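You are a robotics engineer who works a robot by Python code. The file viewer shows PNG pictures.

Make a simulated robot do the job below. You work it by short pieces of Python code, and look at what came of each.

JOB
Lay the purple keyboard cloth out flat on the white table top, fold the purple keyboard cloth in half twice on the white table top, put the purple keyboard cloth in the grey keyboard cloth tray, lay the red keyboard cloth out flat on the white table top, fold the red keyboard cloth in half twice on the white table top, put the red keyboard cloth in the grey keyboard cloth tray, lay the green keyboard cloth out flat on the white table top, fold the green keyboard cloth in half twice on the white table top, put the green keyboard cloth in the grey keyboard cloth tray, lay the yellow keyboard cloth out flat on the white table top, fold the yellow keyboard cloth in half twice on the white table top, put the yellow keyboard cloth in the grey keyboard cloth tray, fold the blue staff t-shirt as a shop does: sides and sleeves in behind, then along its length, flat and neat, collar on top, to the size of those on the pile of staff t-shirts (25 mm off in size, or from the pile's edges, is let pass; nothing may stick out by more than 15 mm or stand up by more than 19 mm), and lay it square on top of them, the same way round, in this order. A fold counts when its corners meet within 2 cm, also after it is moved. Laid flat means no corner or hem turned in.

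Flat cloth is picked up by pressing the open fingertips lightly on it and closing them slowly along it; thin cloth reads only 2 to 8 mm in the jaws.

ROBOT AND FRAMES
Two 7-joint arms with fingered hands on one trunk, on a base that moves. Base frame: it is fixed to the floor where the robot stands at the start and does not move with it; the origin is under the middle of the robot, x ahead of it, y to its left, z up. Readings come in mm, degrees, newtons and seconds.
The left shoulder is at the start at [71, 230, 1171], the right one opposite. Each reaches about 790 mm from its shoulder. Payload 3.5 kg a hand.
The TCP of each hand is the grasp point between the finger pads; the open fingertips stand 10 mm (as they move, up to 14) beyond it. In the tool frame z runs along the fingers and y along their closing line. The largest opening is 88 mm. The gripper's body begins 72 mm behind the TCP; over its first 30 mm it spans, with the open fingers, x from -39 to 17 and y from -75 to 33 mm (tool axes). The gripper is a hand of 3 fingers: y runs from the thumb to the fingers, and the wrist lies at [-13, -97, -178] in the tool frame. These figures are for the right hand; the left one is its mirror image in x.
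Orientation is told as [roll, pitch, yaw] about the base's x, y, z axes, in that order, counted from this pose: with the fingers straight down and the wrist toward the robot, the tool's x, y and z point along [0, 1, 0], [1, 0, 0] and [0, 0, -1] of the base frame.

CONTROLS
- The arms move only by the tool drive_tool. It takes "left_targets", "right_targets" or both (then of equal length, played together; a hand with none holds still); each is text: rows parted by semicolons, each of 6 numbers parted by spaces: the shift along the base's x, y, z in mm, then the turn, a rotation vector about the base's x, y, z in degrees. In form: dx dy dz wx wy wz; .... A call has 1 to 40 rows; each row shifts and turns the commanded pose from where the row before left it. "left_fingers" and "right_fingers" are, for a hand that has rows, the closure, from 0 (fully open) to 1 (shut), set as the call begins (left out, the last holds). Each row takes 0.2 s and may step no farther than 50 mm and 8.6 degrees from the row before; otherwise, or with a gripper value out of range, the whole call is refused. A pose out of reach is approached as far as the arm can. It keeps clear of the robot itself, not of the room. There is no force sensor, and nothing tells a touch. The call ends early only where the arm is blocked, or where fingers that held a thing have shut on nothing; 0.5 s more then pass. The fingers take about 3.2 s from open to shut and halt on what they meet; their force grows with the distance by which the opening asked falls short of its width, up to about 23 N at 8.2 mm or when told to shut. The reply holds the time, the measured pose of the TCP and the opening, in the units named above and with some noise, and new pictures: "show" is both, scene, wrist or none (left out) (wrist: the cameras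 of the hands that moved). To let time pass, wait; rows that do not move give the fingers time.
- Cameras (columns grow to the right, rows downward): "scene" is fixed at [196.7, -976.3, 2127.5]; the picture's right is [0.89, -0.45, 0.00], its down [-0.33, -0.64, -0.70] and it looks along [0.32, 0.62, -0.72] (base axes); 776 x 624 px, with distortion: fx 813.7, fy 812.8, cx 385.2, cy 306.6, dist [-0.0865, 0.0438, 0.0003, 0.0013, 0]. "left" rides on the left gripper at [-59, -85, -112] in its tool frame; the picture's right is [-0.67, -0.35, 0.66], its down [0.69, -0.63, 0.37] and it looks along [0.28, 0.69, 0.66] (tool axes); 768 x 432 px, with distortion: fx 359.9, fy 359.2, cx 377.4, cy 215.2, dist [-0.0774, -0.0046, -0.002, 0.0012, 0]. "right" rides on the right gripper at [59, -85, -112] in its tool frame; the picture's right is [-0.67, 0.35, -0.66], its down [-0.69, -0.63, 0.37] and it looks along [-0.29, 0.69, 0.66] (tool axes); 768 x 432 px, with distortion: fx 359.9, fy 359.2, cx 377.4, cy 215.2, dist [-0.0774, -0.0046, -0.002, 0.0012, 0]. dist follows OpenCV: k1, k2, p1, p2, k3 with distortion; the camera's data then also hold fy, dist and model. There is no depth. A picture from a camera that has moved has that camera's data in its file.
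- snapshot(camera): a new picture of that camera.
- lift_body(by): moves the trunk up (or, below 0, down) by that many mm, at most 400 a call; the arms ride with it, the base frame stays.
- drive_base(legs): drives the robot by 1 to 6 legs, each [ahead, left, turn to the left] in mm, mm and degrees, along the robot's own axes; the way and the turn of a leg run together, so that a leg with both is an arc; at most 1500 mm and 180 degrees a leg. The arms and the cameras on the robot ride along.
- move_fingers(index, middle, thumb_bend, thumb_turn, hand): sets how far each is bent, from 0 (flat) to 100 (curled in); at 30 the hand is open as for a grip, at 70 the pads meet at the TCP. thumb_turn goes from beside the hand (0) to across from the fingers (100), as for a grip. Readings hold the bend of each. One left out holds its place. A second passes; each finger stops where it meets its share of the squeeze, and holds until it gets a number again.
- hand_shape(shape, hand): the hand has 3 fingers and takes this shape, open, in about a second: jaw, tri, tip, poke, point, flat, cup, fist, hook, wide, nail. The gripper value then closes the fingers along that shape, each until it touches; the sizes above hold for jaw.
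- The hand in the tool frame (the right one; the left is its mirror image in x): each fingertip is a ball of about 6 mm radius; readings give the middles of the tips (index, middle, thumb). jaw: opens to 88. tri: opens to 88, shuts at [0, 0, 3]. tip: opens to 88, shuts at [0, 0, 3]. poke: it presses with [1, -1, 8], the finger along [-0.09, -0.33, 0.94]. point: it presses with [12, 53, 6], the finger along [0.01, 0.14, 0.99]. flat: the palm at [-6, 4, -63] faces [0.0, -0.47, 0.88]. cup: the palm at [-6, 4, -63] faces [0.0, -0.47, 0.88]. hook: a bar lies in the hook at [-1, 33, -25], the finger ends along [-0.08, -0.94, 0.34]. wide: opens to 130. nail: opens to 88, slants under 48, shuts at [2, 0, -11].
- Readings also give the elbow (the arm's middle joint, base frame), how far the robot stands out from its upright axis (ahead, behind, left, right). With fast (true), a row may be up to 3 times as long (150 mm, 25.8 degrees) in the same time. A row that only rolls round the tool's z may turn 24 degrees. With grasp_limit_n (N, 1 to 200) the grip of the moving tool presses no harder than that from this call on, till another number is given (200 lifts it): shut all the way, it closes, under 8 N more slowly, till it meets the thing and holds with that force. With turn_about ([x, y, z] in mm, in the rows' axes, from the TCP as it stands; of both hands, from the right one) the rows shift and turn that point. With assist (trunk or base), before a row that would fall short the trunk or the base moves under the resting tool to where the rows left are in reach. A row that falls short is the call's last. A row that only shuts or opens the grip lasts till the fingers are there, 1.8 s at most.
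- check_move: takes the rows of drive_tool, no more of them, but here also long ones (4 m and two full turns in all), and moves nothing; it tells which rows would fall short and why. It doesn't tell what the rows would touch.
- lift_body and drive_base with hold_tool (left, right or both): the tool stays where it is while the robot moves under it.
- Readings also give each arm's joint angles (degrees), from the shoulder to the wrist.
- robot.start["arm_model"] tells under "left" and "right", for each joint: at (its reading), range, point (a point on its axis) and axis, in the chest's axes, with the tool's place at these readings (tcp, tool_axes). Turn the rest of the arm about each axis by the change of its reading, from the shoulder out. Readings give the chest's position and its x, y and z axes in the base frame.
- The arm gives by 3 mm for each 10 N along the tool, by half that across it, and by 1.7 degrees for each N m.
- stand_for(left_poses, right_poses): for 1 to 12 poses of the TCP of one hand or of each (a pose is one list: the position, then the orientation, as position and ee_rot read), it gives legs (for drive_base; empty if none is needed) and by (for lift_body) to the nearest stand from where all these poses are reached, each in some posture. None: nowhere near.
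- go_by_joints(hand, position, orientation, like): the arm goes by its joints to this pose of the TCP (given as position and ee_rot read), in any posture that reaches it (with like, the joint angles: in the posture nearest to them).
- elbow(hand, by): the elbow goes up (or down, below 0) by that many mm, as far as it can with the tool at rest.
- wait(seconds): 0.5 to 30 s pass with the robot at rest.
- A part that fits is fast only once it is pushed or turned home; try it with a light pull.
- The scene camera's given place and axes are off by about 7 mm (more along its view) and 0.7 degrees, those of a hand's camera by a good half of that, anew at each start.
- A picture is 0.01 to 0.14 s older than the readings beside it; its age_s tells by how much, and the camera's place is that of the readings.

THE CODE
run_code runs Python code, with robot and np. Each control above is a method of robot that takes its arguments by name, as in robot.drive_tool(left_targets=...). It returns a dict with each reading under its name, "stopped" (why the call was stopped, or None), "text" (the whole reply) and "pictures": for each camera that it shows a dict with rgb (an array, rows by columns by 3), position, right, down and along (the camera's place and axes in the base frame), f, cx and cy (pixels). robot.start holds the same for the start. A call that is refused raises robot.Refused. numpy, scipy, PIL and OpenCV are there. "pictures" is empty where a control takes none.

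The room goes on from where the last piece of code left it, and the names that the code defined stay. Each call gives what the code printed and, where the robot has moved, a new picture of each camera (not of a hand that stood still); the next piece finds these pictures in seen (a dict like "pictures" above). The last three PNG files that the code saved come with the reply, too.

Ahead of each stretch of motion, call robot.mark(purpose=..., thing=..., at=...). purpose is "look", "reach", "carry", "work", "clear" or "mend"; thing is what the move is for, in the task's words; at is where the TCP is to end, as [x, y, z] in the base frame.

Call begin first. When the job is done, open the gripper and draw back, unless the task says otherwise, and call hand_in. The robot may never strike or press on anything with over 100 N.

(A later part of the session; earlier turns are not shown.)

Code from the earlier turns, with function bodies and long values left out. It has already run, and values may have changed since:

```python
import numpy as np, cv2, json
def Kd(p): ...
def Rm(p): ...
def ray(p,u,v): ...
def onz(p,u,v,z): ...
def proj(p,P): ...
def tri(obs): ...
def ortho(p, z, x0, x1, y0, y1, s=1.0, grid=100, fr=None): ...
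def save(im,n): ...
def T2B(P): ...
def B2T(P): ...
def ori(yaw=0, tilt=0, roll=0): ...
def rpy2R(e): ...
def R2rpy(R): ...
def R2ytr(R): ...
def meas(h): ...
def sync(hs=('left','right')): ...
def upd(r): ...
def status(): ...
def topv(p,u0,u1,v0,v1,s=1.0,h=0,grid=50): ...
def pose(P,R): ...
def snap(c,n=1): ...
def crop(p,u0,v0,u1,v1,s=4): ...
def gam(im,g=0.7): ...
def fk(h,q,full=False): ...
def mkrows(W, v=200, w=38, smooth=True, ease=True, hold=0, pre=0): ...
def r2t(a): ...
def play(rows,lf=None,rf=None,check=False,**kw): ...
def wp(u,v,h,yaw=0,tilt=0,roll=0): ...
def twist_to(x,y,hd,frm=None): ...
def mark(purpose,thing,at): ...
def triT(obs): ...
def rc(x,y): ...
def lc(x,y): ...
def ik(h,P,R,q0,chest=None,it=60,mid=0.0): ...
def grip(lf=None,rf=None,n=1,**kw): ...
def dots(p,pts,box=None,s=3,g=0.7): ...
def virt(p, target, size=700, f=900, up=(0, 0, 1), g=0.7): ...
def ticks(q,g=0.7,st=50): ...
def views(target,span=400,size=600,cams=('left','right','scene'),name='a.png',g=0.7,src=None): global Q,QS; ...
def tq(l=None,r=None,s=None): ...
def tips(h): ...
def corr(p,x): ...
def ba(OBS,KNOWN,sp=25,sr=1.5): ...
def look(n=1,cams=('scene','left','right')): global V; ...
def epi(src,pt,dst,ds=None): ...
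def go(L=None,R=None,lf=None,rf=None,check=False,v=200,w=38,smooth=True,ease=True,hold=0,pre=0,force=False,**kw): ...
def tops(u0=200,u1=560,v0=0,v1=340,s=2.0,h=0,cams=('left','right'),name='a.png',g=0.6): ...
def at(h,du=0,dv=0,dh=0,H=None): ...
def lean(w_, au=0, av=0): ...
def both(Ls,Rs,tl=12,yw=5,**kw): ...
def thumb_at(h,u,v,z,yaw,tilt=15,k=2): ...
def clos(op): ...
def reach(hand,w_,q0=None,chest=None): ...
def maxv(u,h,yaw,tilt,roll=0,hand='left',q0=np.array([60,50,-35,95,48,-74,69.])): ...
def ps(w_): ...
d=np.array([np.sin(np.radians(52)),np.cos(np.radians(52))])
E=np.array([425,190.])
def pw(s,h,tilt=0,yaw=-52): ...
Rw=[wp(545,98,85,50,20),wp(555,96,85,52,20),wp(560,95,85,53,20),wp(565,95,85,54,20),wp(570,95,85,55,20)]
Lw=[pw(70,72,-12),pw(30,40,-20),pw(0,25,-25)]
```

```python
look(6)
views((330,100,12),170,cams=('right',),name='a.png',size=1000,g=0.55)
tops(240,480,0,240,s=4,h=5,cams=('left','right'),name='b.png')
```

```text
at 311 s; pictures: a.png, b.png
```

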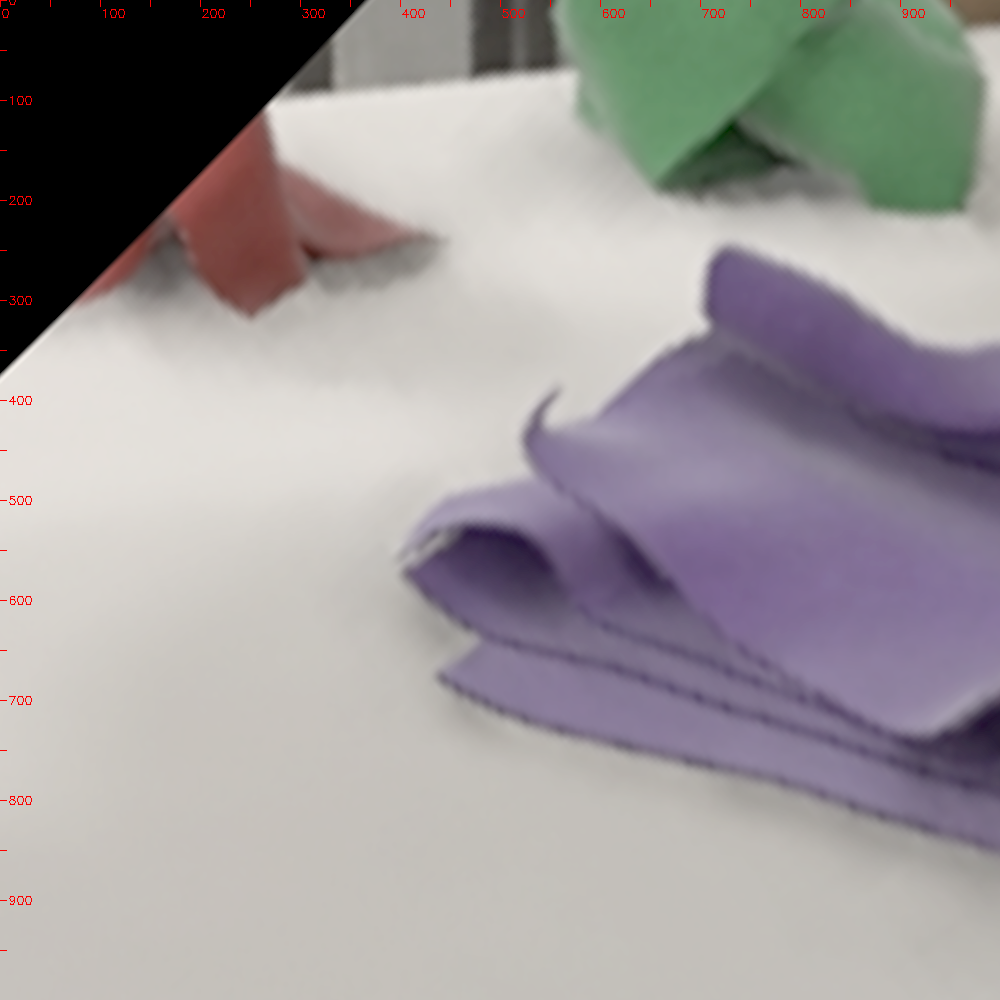

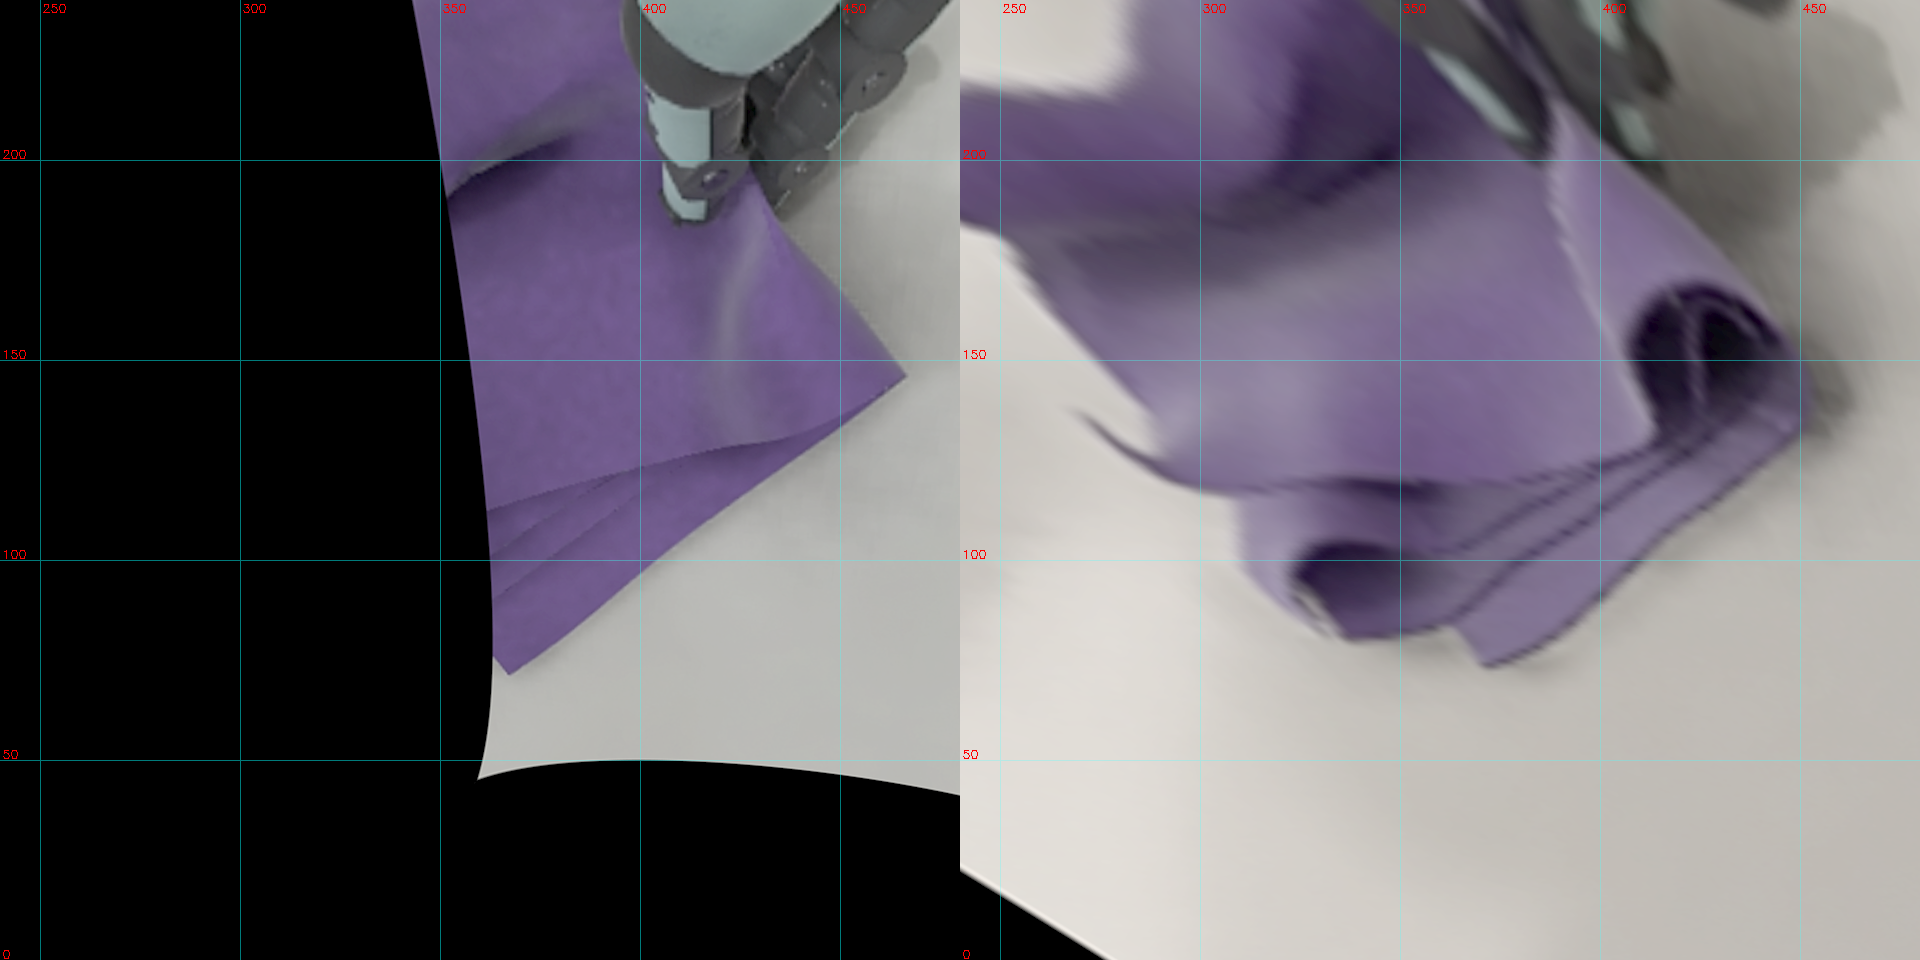

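```python
mark('clear','purple keyboard cloth',(300,110,110))
grip(lf=clos(32))
go(L=[pw(-3,60,-18),wp(365,150,105,-52,-8),wp(290,105,105,-52,0)],v=150)
look(3)
views((335,105,15),220,cams=('left','right'),name='a.png',size=800)
status()
```

```text
left T [290.2 106.1 105.5] ytr [-52.1  -0.3   0. ] open 32.1 err [0.2 1.1 0.5] elbow [-36.5 -94.5 317. ] q [ 29.  57. -53. 123.  61. -60.  30.]
right T [570.9  94.6  85.1] ytr [55.1 20.1 -0.1] open 48.3 err [ 0.9 -0.4  0.1] elbow [ 849.2 -231.2  221. ] q [ -4.  38. -22. 119.  71. -50. -19.]
t 314.5 base [ 433.5 -249. ] 0.7 chest [ 433.9 -264.7  467.6] bow 2.8 [-323.0, 132.0] stopped None
at 315 s; pictures: scene, left, a.png
```

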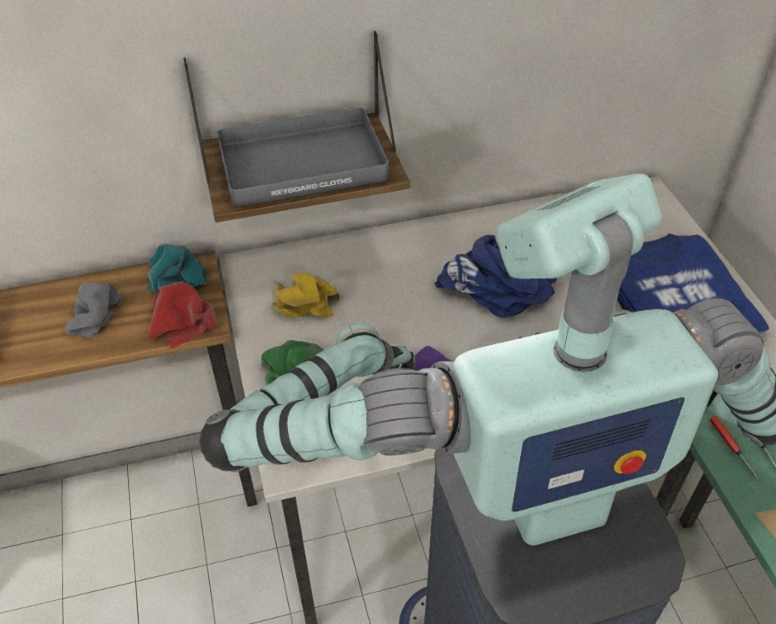

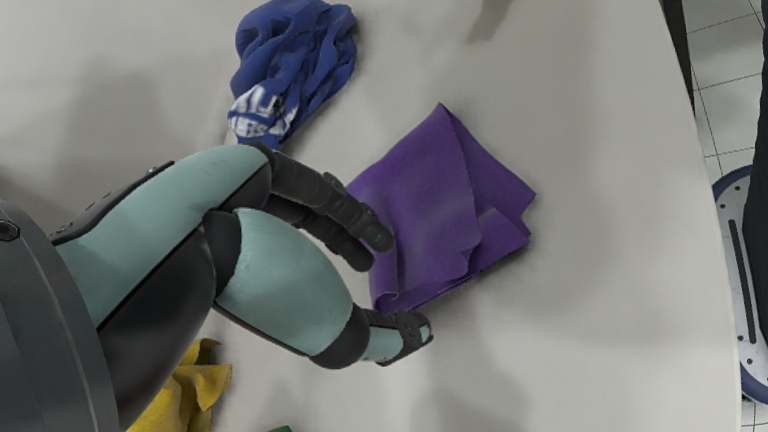

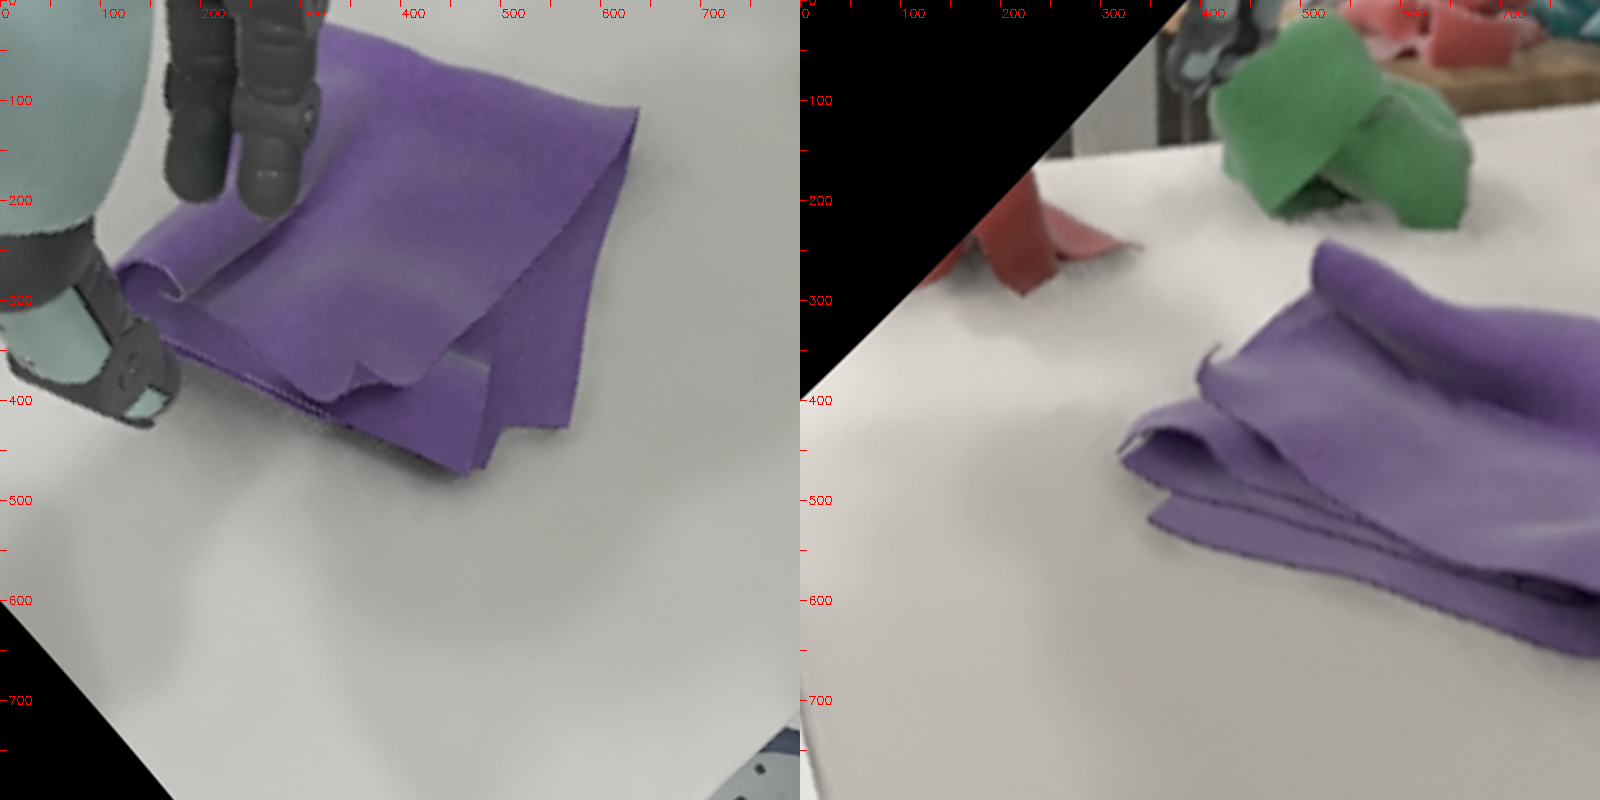

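```python
for nm,l,r in [('A',(358,362),(420,345)),('Abase',(335,402),(398,375)),('B',(470,476),(318,455)),('C',(484,468),(322,461)),('D',(570,427),(348,518)),('roll',(140,262),(525,241))]:
    print(nm,tq(l=l,r=r))
tops(240,500,20,280,s=3,h=5,cams=('left','right'),name='b.png')
```

```text
A (array([328.3, 114.3,  27.7]), [0.5, 0.5])
Abase (array([319.5, 112.6,  16.1]), [1.8, 1.8])
B (array([339.4,  79. ,   5.2]), [0.2, 0.2])
C (array([343.9,  78.5,   5.6]), [0.2, 0.2])
D (array([372.5,  74.7,   4. ]), [0.5, 0.5])
roll (array([295.2, 164.9,  42.5]), [1.4, 1.4])
at 315 s; pictures: b.png
```

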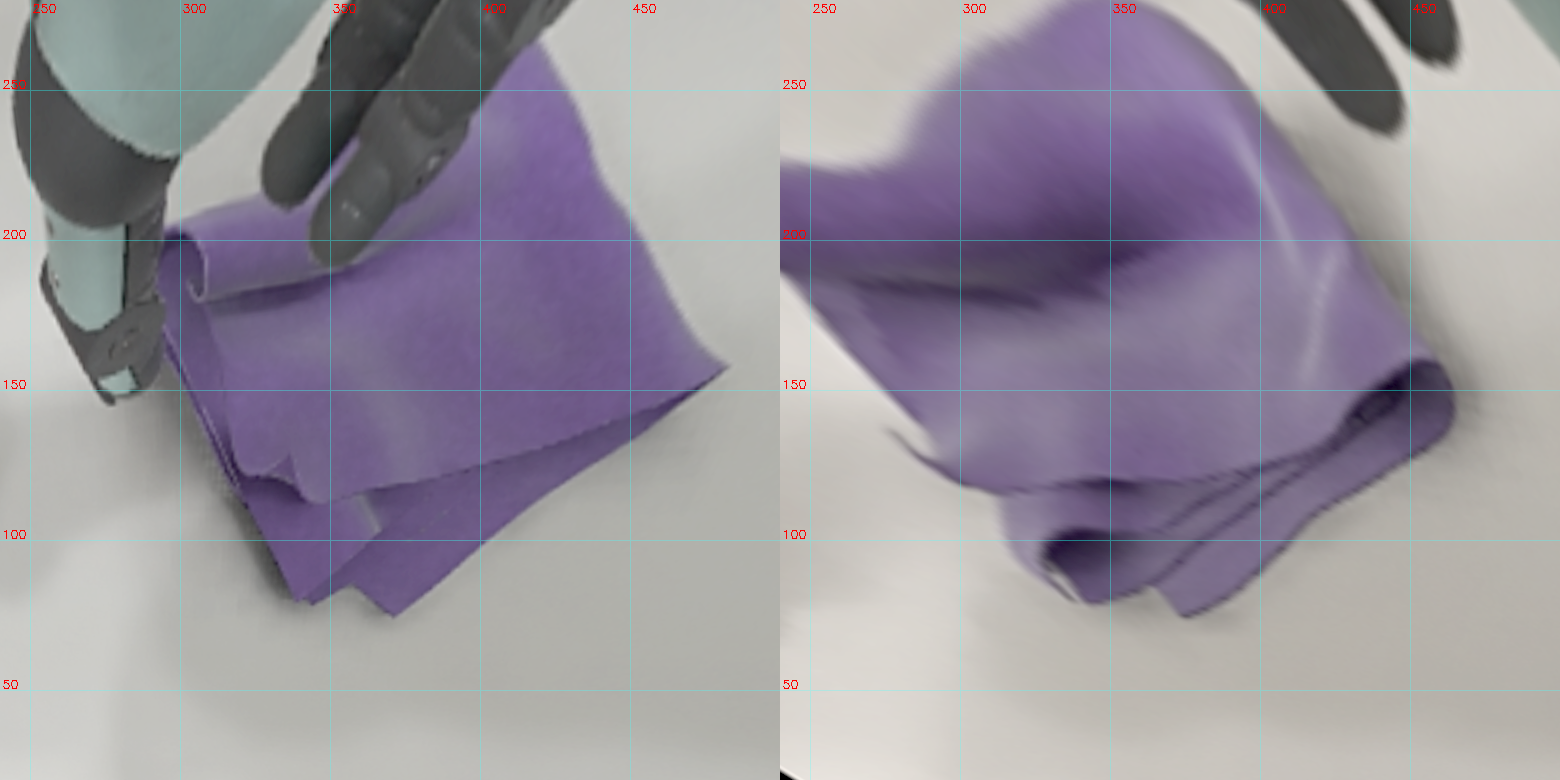

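```python
mark('mend','purple keyboard cloth',(326,115,20))
go(L=[wp(318,112,60,-62),wp(326,116,20,-65)],lf=clos(28),v=110)
grip(lf=1)
go(L=[wp(322,118,55,-62)],v=80)
look(2)
views((335,110,30),220,cams=('left','right'),name='a.png',size=700)
status()
```

```text
left T [321.8 119.   55.7] ytr [-62.3  -0.1   0. ] open 0.0 err [-0.2  1.   0.7] elbow [ -4.3 -72.4 292. ] q [ 32.  49. -59. 110.  65. -53.  12.]
right T [571.   94.5  85.4] ytr [55.1 20.2 -0.1] open 48.3 err [ 1.  -0.5  0.4] elbow [ 849.2 -231.2  220. ] q [ -5.  38. -22. 120.  71. -50. -19.]
t 320.1 base [ 433.5 -249. ] 0.7 chest [ 434.  -264.5  467.1] bow 2.8 [-323.0, 132.0] stopped None
at 321 s; pictures: scene, left, a.png
```

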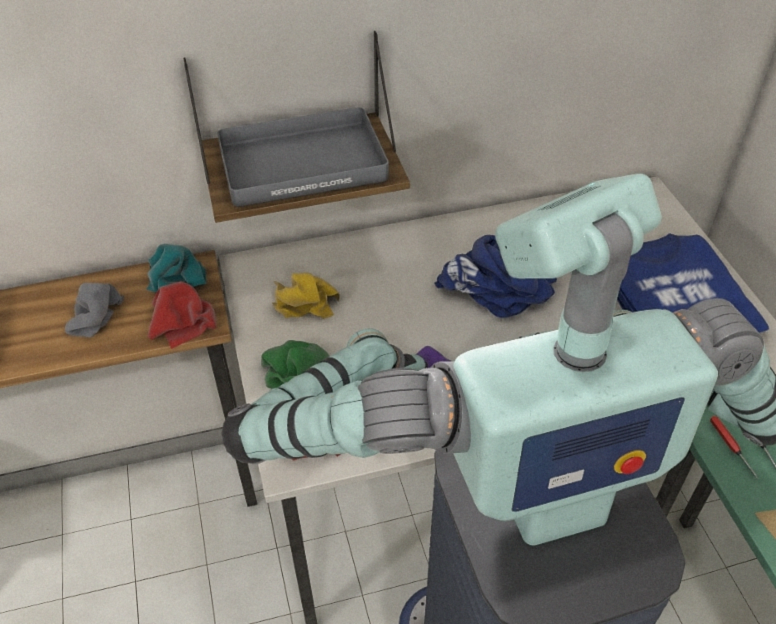

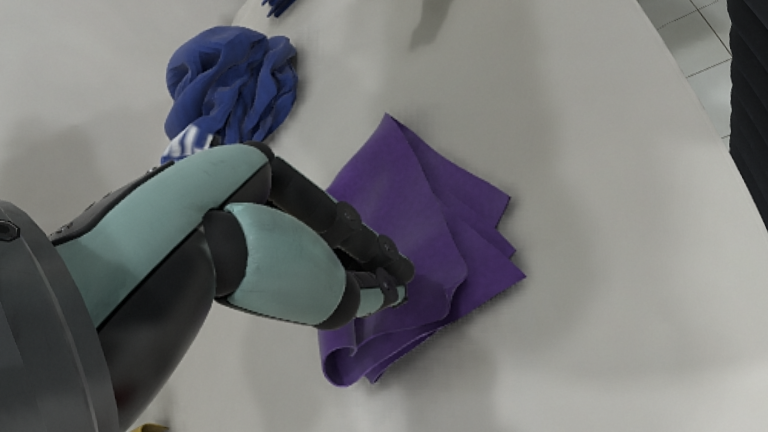

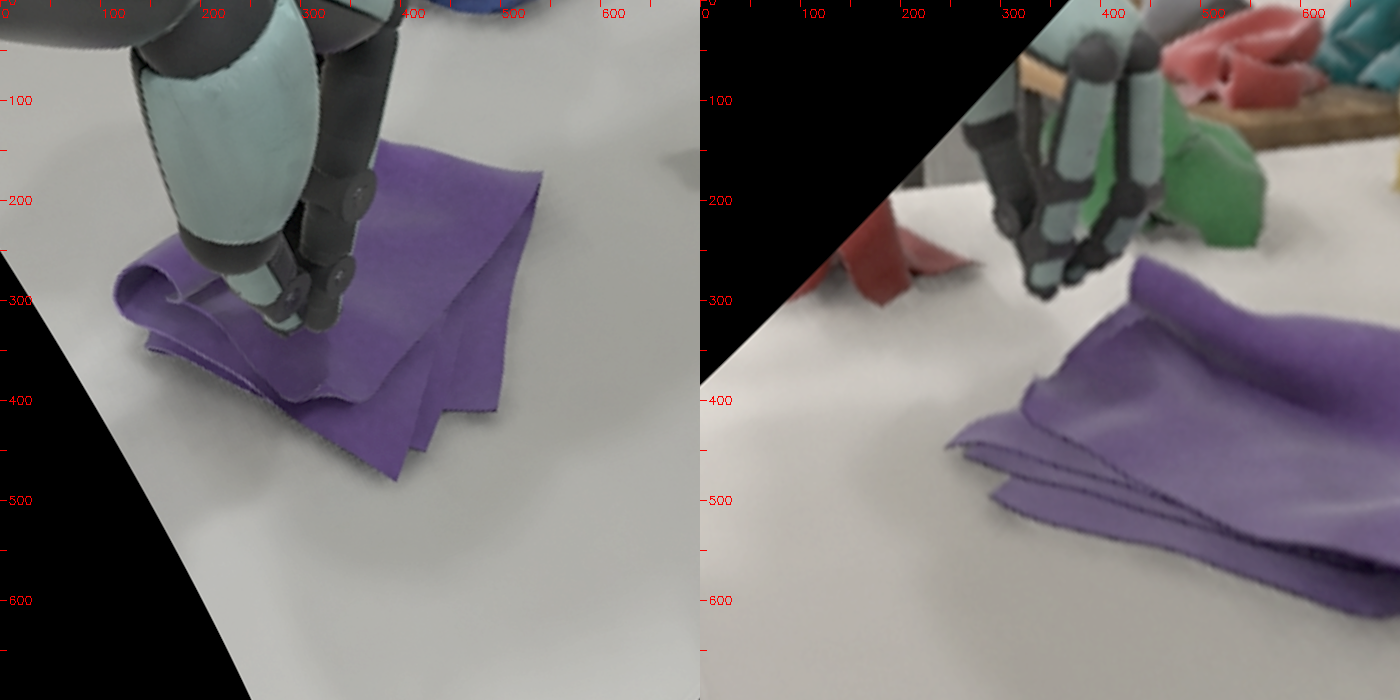

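```python
for nm,l,r in [('A',(322,381),(337,379)),('Al',(291,400),(340,372)),('Ar',(365,402),(323,412)),('B',(398,480),(245,447)),('C',(426,452),(264,457)),('D',(498,411),(290,497))]:
    print(nm,tq(l=l,r=r))
tops(260,440,40,220,s=4,h=12,cams=('left',),name='b.png')
```

```text
A (array([325.3, 111.1,  17. ]), [1.6, 1.6])
Al (array([314.6, 115.1,  13.4]), [0.3, 0.3])
Ar (array([334.9, 101. ,  10.4]), [0.4, 0.4])
B (array([329.8,  76.1,   0.5]), [0.1, 0.1])
C (array([342.8,  77.8,   2.8]), [0.1, 0.1])
D (array([372.1,  74.9,   4.6]), [0.1, 0.1])
at 321 s; pictures: b.png
```

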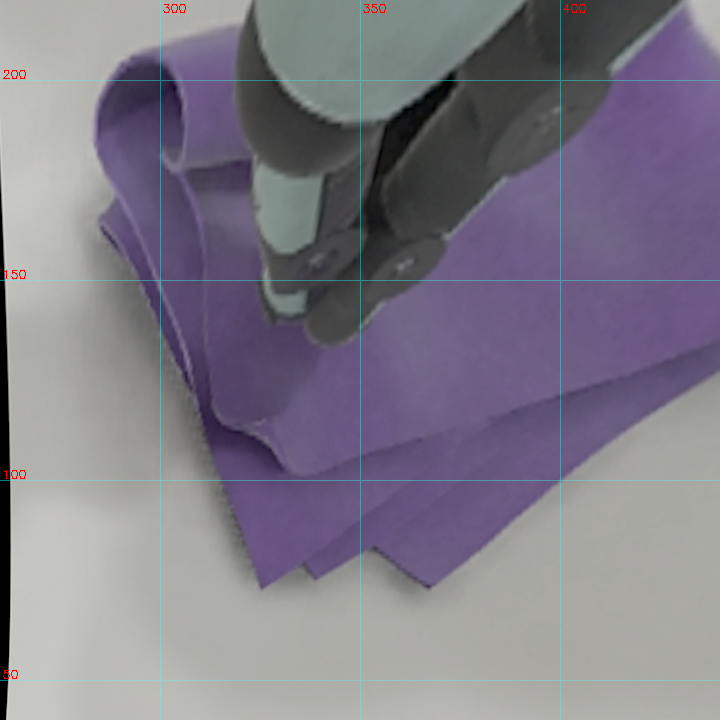

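```python
go(L=[wp(321,118,30,-70,2),wp(321,118,12,-72,3)],lf=clos(42),v=70,pre=2)
grip(lf=1)
go(L=[wp(321,120,55,-65)],v=80)
look(2)
views((335,110,30),220,cams=('left','right'),name='a.png',size=700)
status()
```

```text
left T [321.1 121.7  55.6] ytr [-65.4  -0.1   0. ] open 0.0 err [0.1 1.7 0.6] elbow [ -4.9 -64.4 300. ] q [ 34.  50. -61. 109.  69. -51.   7.]
right T [571.   94.5  85.4] ytr [55.1 20.2 -0.1] open 48.3 err [ 1.  -0.5  0.4] elbow [ 849.2 -231.2  220. ] q [ -5.  38. -22. 120.  71. -50. -19.]
t 327.2 base [ 433.5 -249. ] 0.7 chest [ 433.9 -264.4  467.1] bow 2.8 [-323.0, 132.0] stopped None
at 327 s; pictures: scene, left, a.png
```

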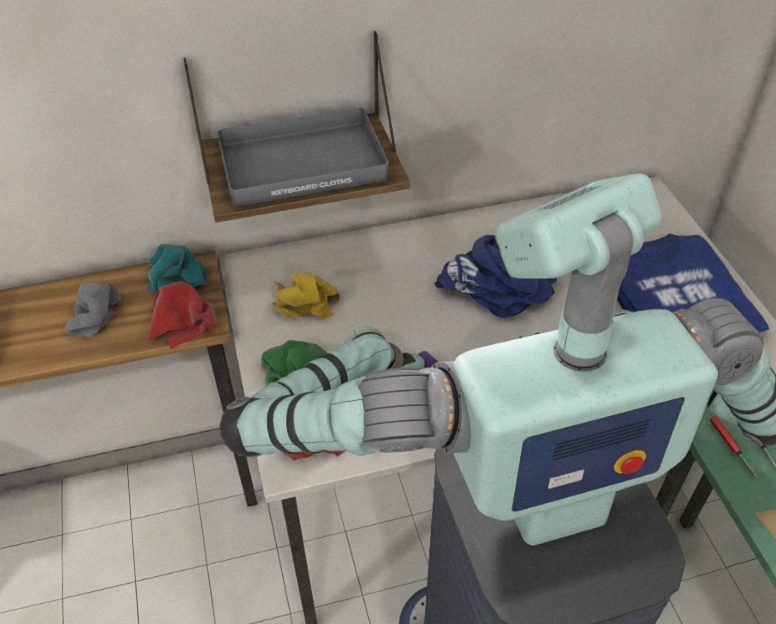

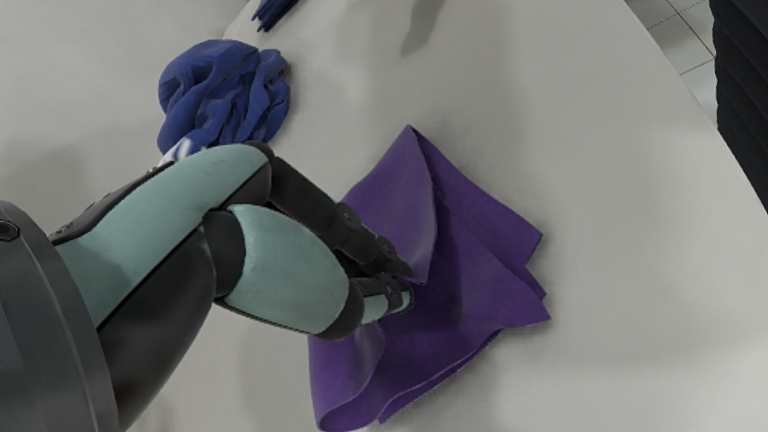

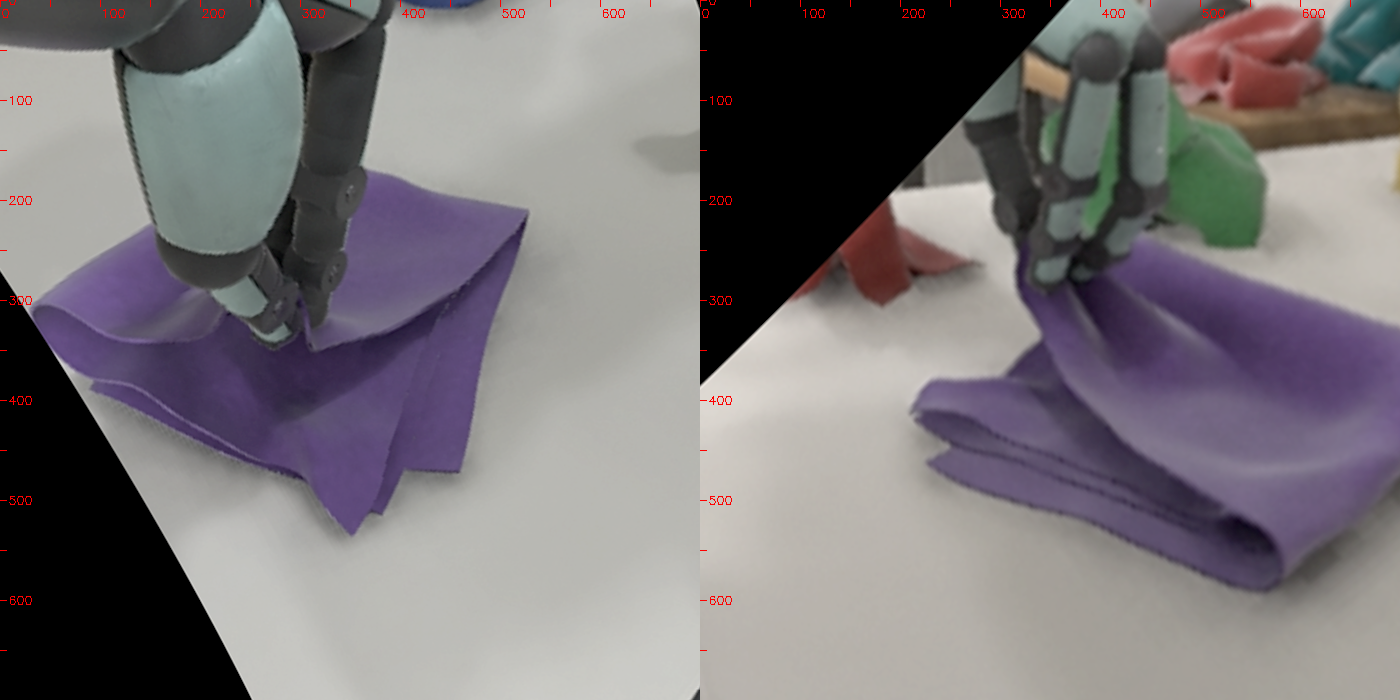

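```python
mark('mend','purple keyboard cloth',(370,240,410))
go(L=[wp(340,170,200,-55),wp(370,240,410,-45)],R=[wp(585,120,150,57,22),wp(600,150,230,60,22)],v=220,hold=3,rf=clos(40))
look(3)
views((370,235,230),480,name='a.png',size=600)
status()
```

```text
left T [370.2 241.8 411.1] ytr [-45.3  -0.    0. ] open 0.0 err [0.2 1.8 1.1] elbow [ 49.9  54.4 499. ] q [ 82.  50. -51. 102. 107. -88.  49.]
right T [600.8 149.6 230.3] ytr [60.  22.3 -0.1] open 40.1 err [ 0.8 -0.4  0.3] elbow [ 906.9 -145.6  290. ] q [ 12.  53. -14. 124.  94. -60.  -7.]
t 330.8 base [ 433.5 -249. ] 0.7 chest [ 434.5 -263.7  468.9] bow 2.8 [-323.0, 132.0] stopped None
at 332 s; pictures: scene, right, left, a.png
```

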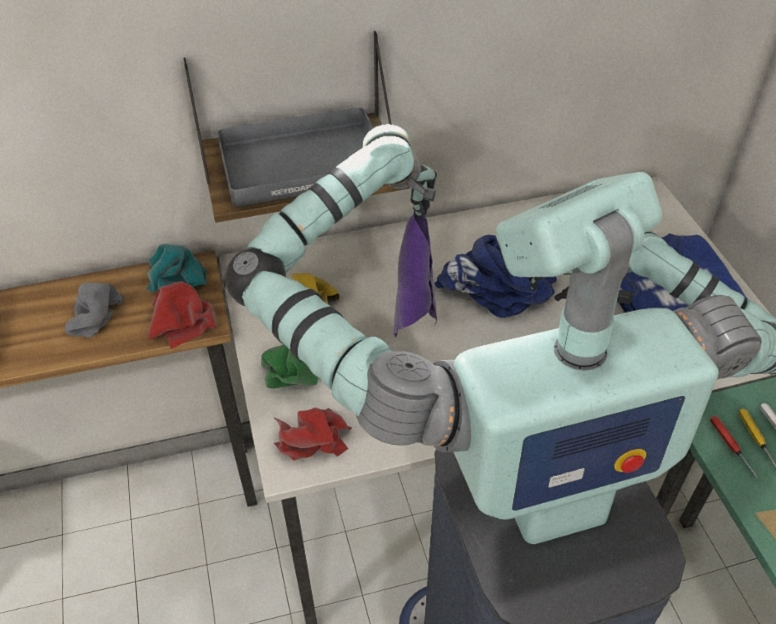

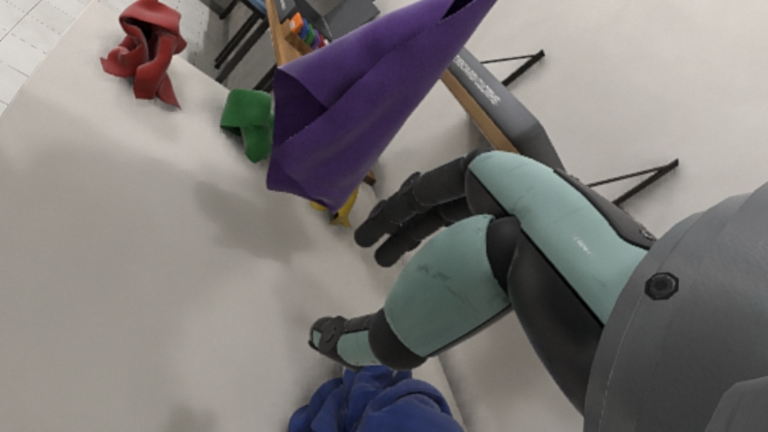

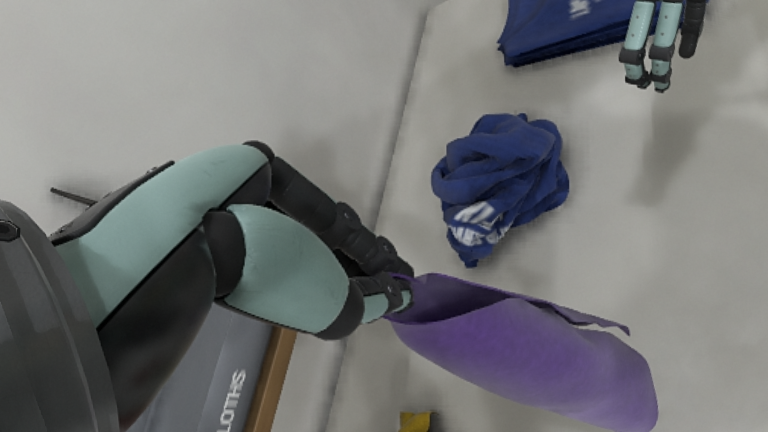

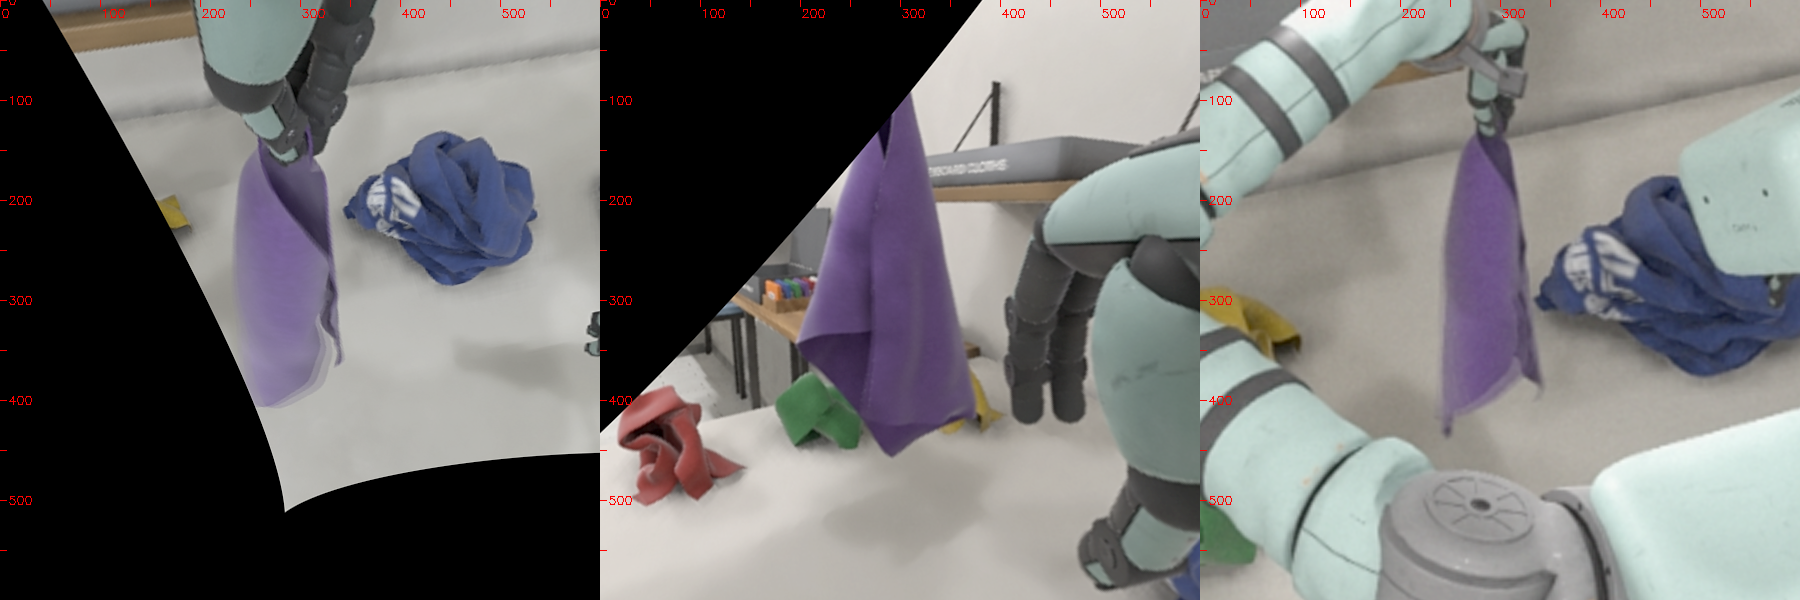

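```python
look(5)
views((380,230,150),240,name='a.png',size=640,g=0.6)
```

```text
at 334 s; pictures: a.png
```

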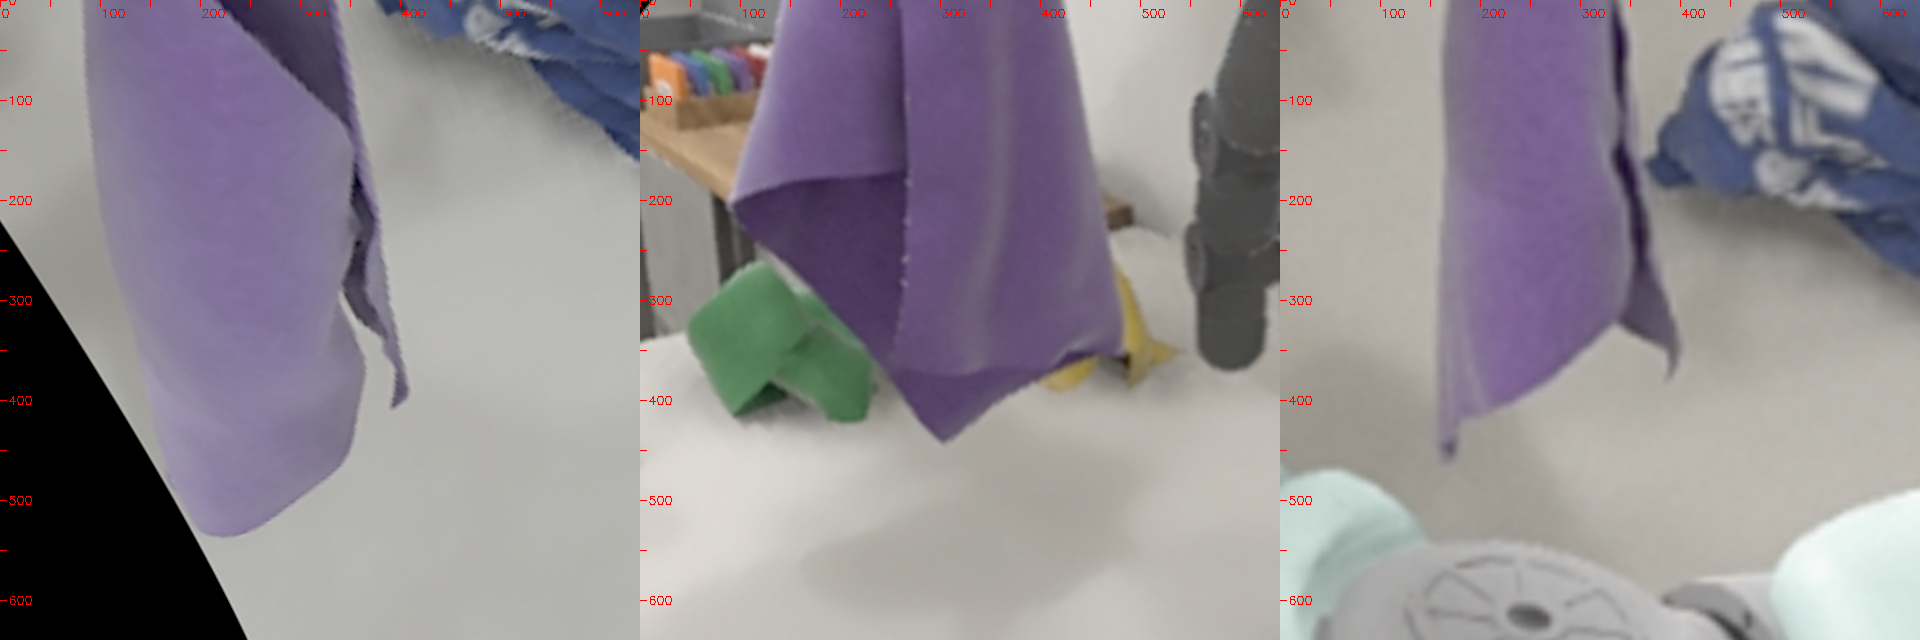

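```python
print('D',tq(l=(392,408),r=(246,375)), tq(l=(392,408),r=(246,375),s=(388,380)))
print('D2',tq(l=(407,390),r=(256,345)))
print('C',tq(r=(304,442),s=(168,460)))
print('far',tq(l=(345,290),r=(485,355)))
```

```text
D (array([395.5, 190.3, 144.5]), [0.8, 0.8]) (array([395. , 191.6, 146.4]), [1.0, 2.8, 3.5])
D2 (array([400.9, 192.4, 157.8]), [1.5, 1.5])
C (array([326.2, 256.1,  62.7]), [0.0, 0.0])
far (array([407. , 261.5, 132.6]), [21.4, 21.4])
at 334 s; pictures: none, as the robot has not moved
```

```python
mark('mend','purple keyboard cloth',(420,240,190))
go(L=[wp(365,243,430,-18),wp(360,245,445,10)],R=[wp(570,175,215,20,10,25),wp(490,195,205,-28,0,60)],v=150,w=45,hold=3,rf=clos(40))
look(4)
views((420,235,200),200,name='a.png',size=600)
status()
```

```text
left T [360.  246.2 446.3] ytr [ 9.6 -0.1 -0.3] open 0.0 err [-0.   1.2  1.3] elbow [ 92.1  53.  598. ] q [ 106.   49.  -73.  102.  110. -110.  120.]
right T [489.9 193.8 205.4] ytr [-28.1   0.5  59.7] open 40.1 err [-0.1 -1.2  0.4] elbow [ 707.2 -201.6  167. ] q [  2.   9. -23. 125.  16. -63.  96.]
t 337.9 base [ 433.5 -249. ] 0.7 chest [ 433.8 -263.9  467.8] bow 2.8 [-323.0, 132.0] stopped None
at 338 s; pictures: scene, right, left, a.png
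```

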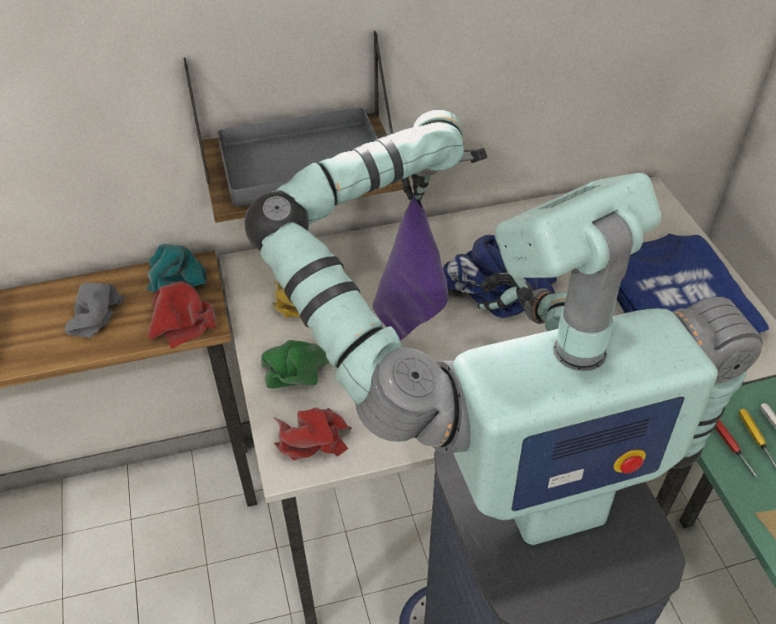

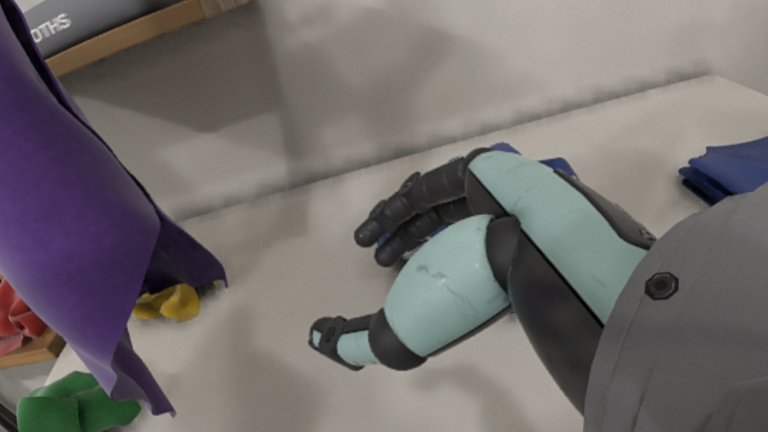

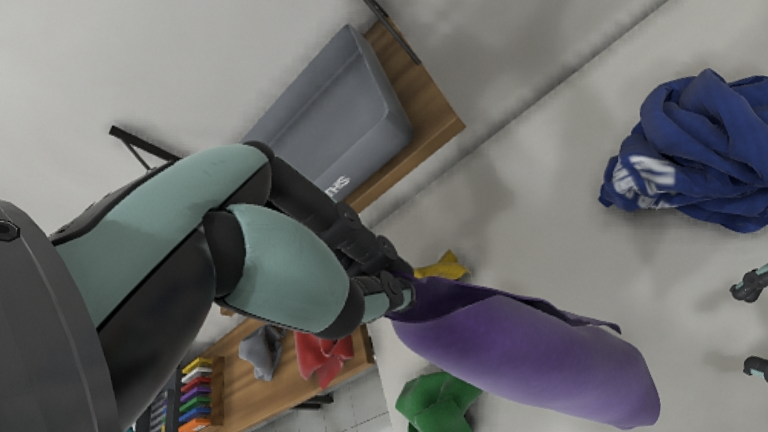

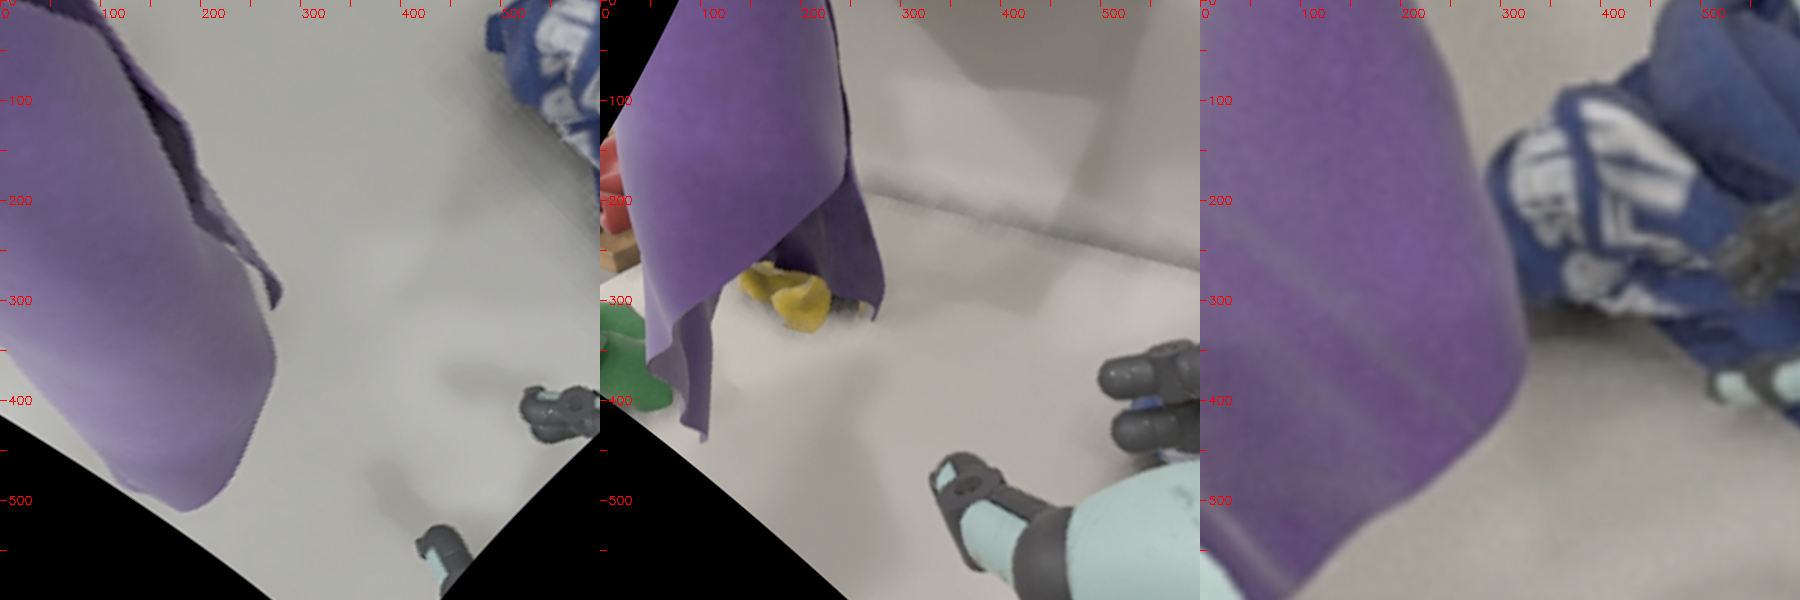

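```python
print('D',tq(l=(272,309),r=(274,322)))
print('D2',tq(l=(282,290),r=(285,283)))
print('hem',tq(l=(275,365),r=(243,185)),tq(l=(185,511),r=(72,322)))
```

```text
D (array([411. , 232.1, 189.6]), [0.2, 0.2])
D2 (array([413.5, 236.3, 204. ]), [0.2, 0.2])
hem (array([419.2, 206.4, 250.7]), [0.7, 0.7]) (array([400.6, 161. , 228.1]), [0.5, 0.5])
at 338 s; pictures: none, as the robot has not moved
```

```python
go(R=[wp(445,217,206,-28,0,70),wp(403,240,203,-28,0,70)],rf=clos(32),v=110)
grip(rf=1)
look(2)
views((410,235,205),200,name='a.png',size=600)
```

```text
at 344 s; pictures: scene, right, a.png
```

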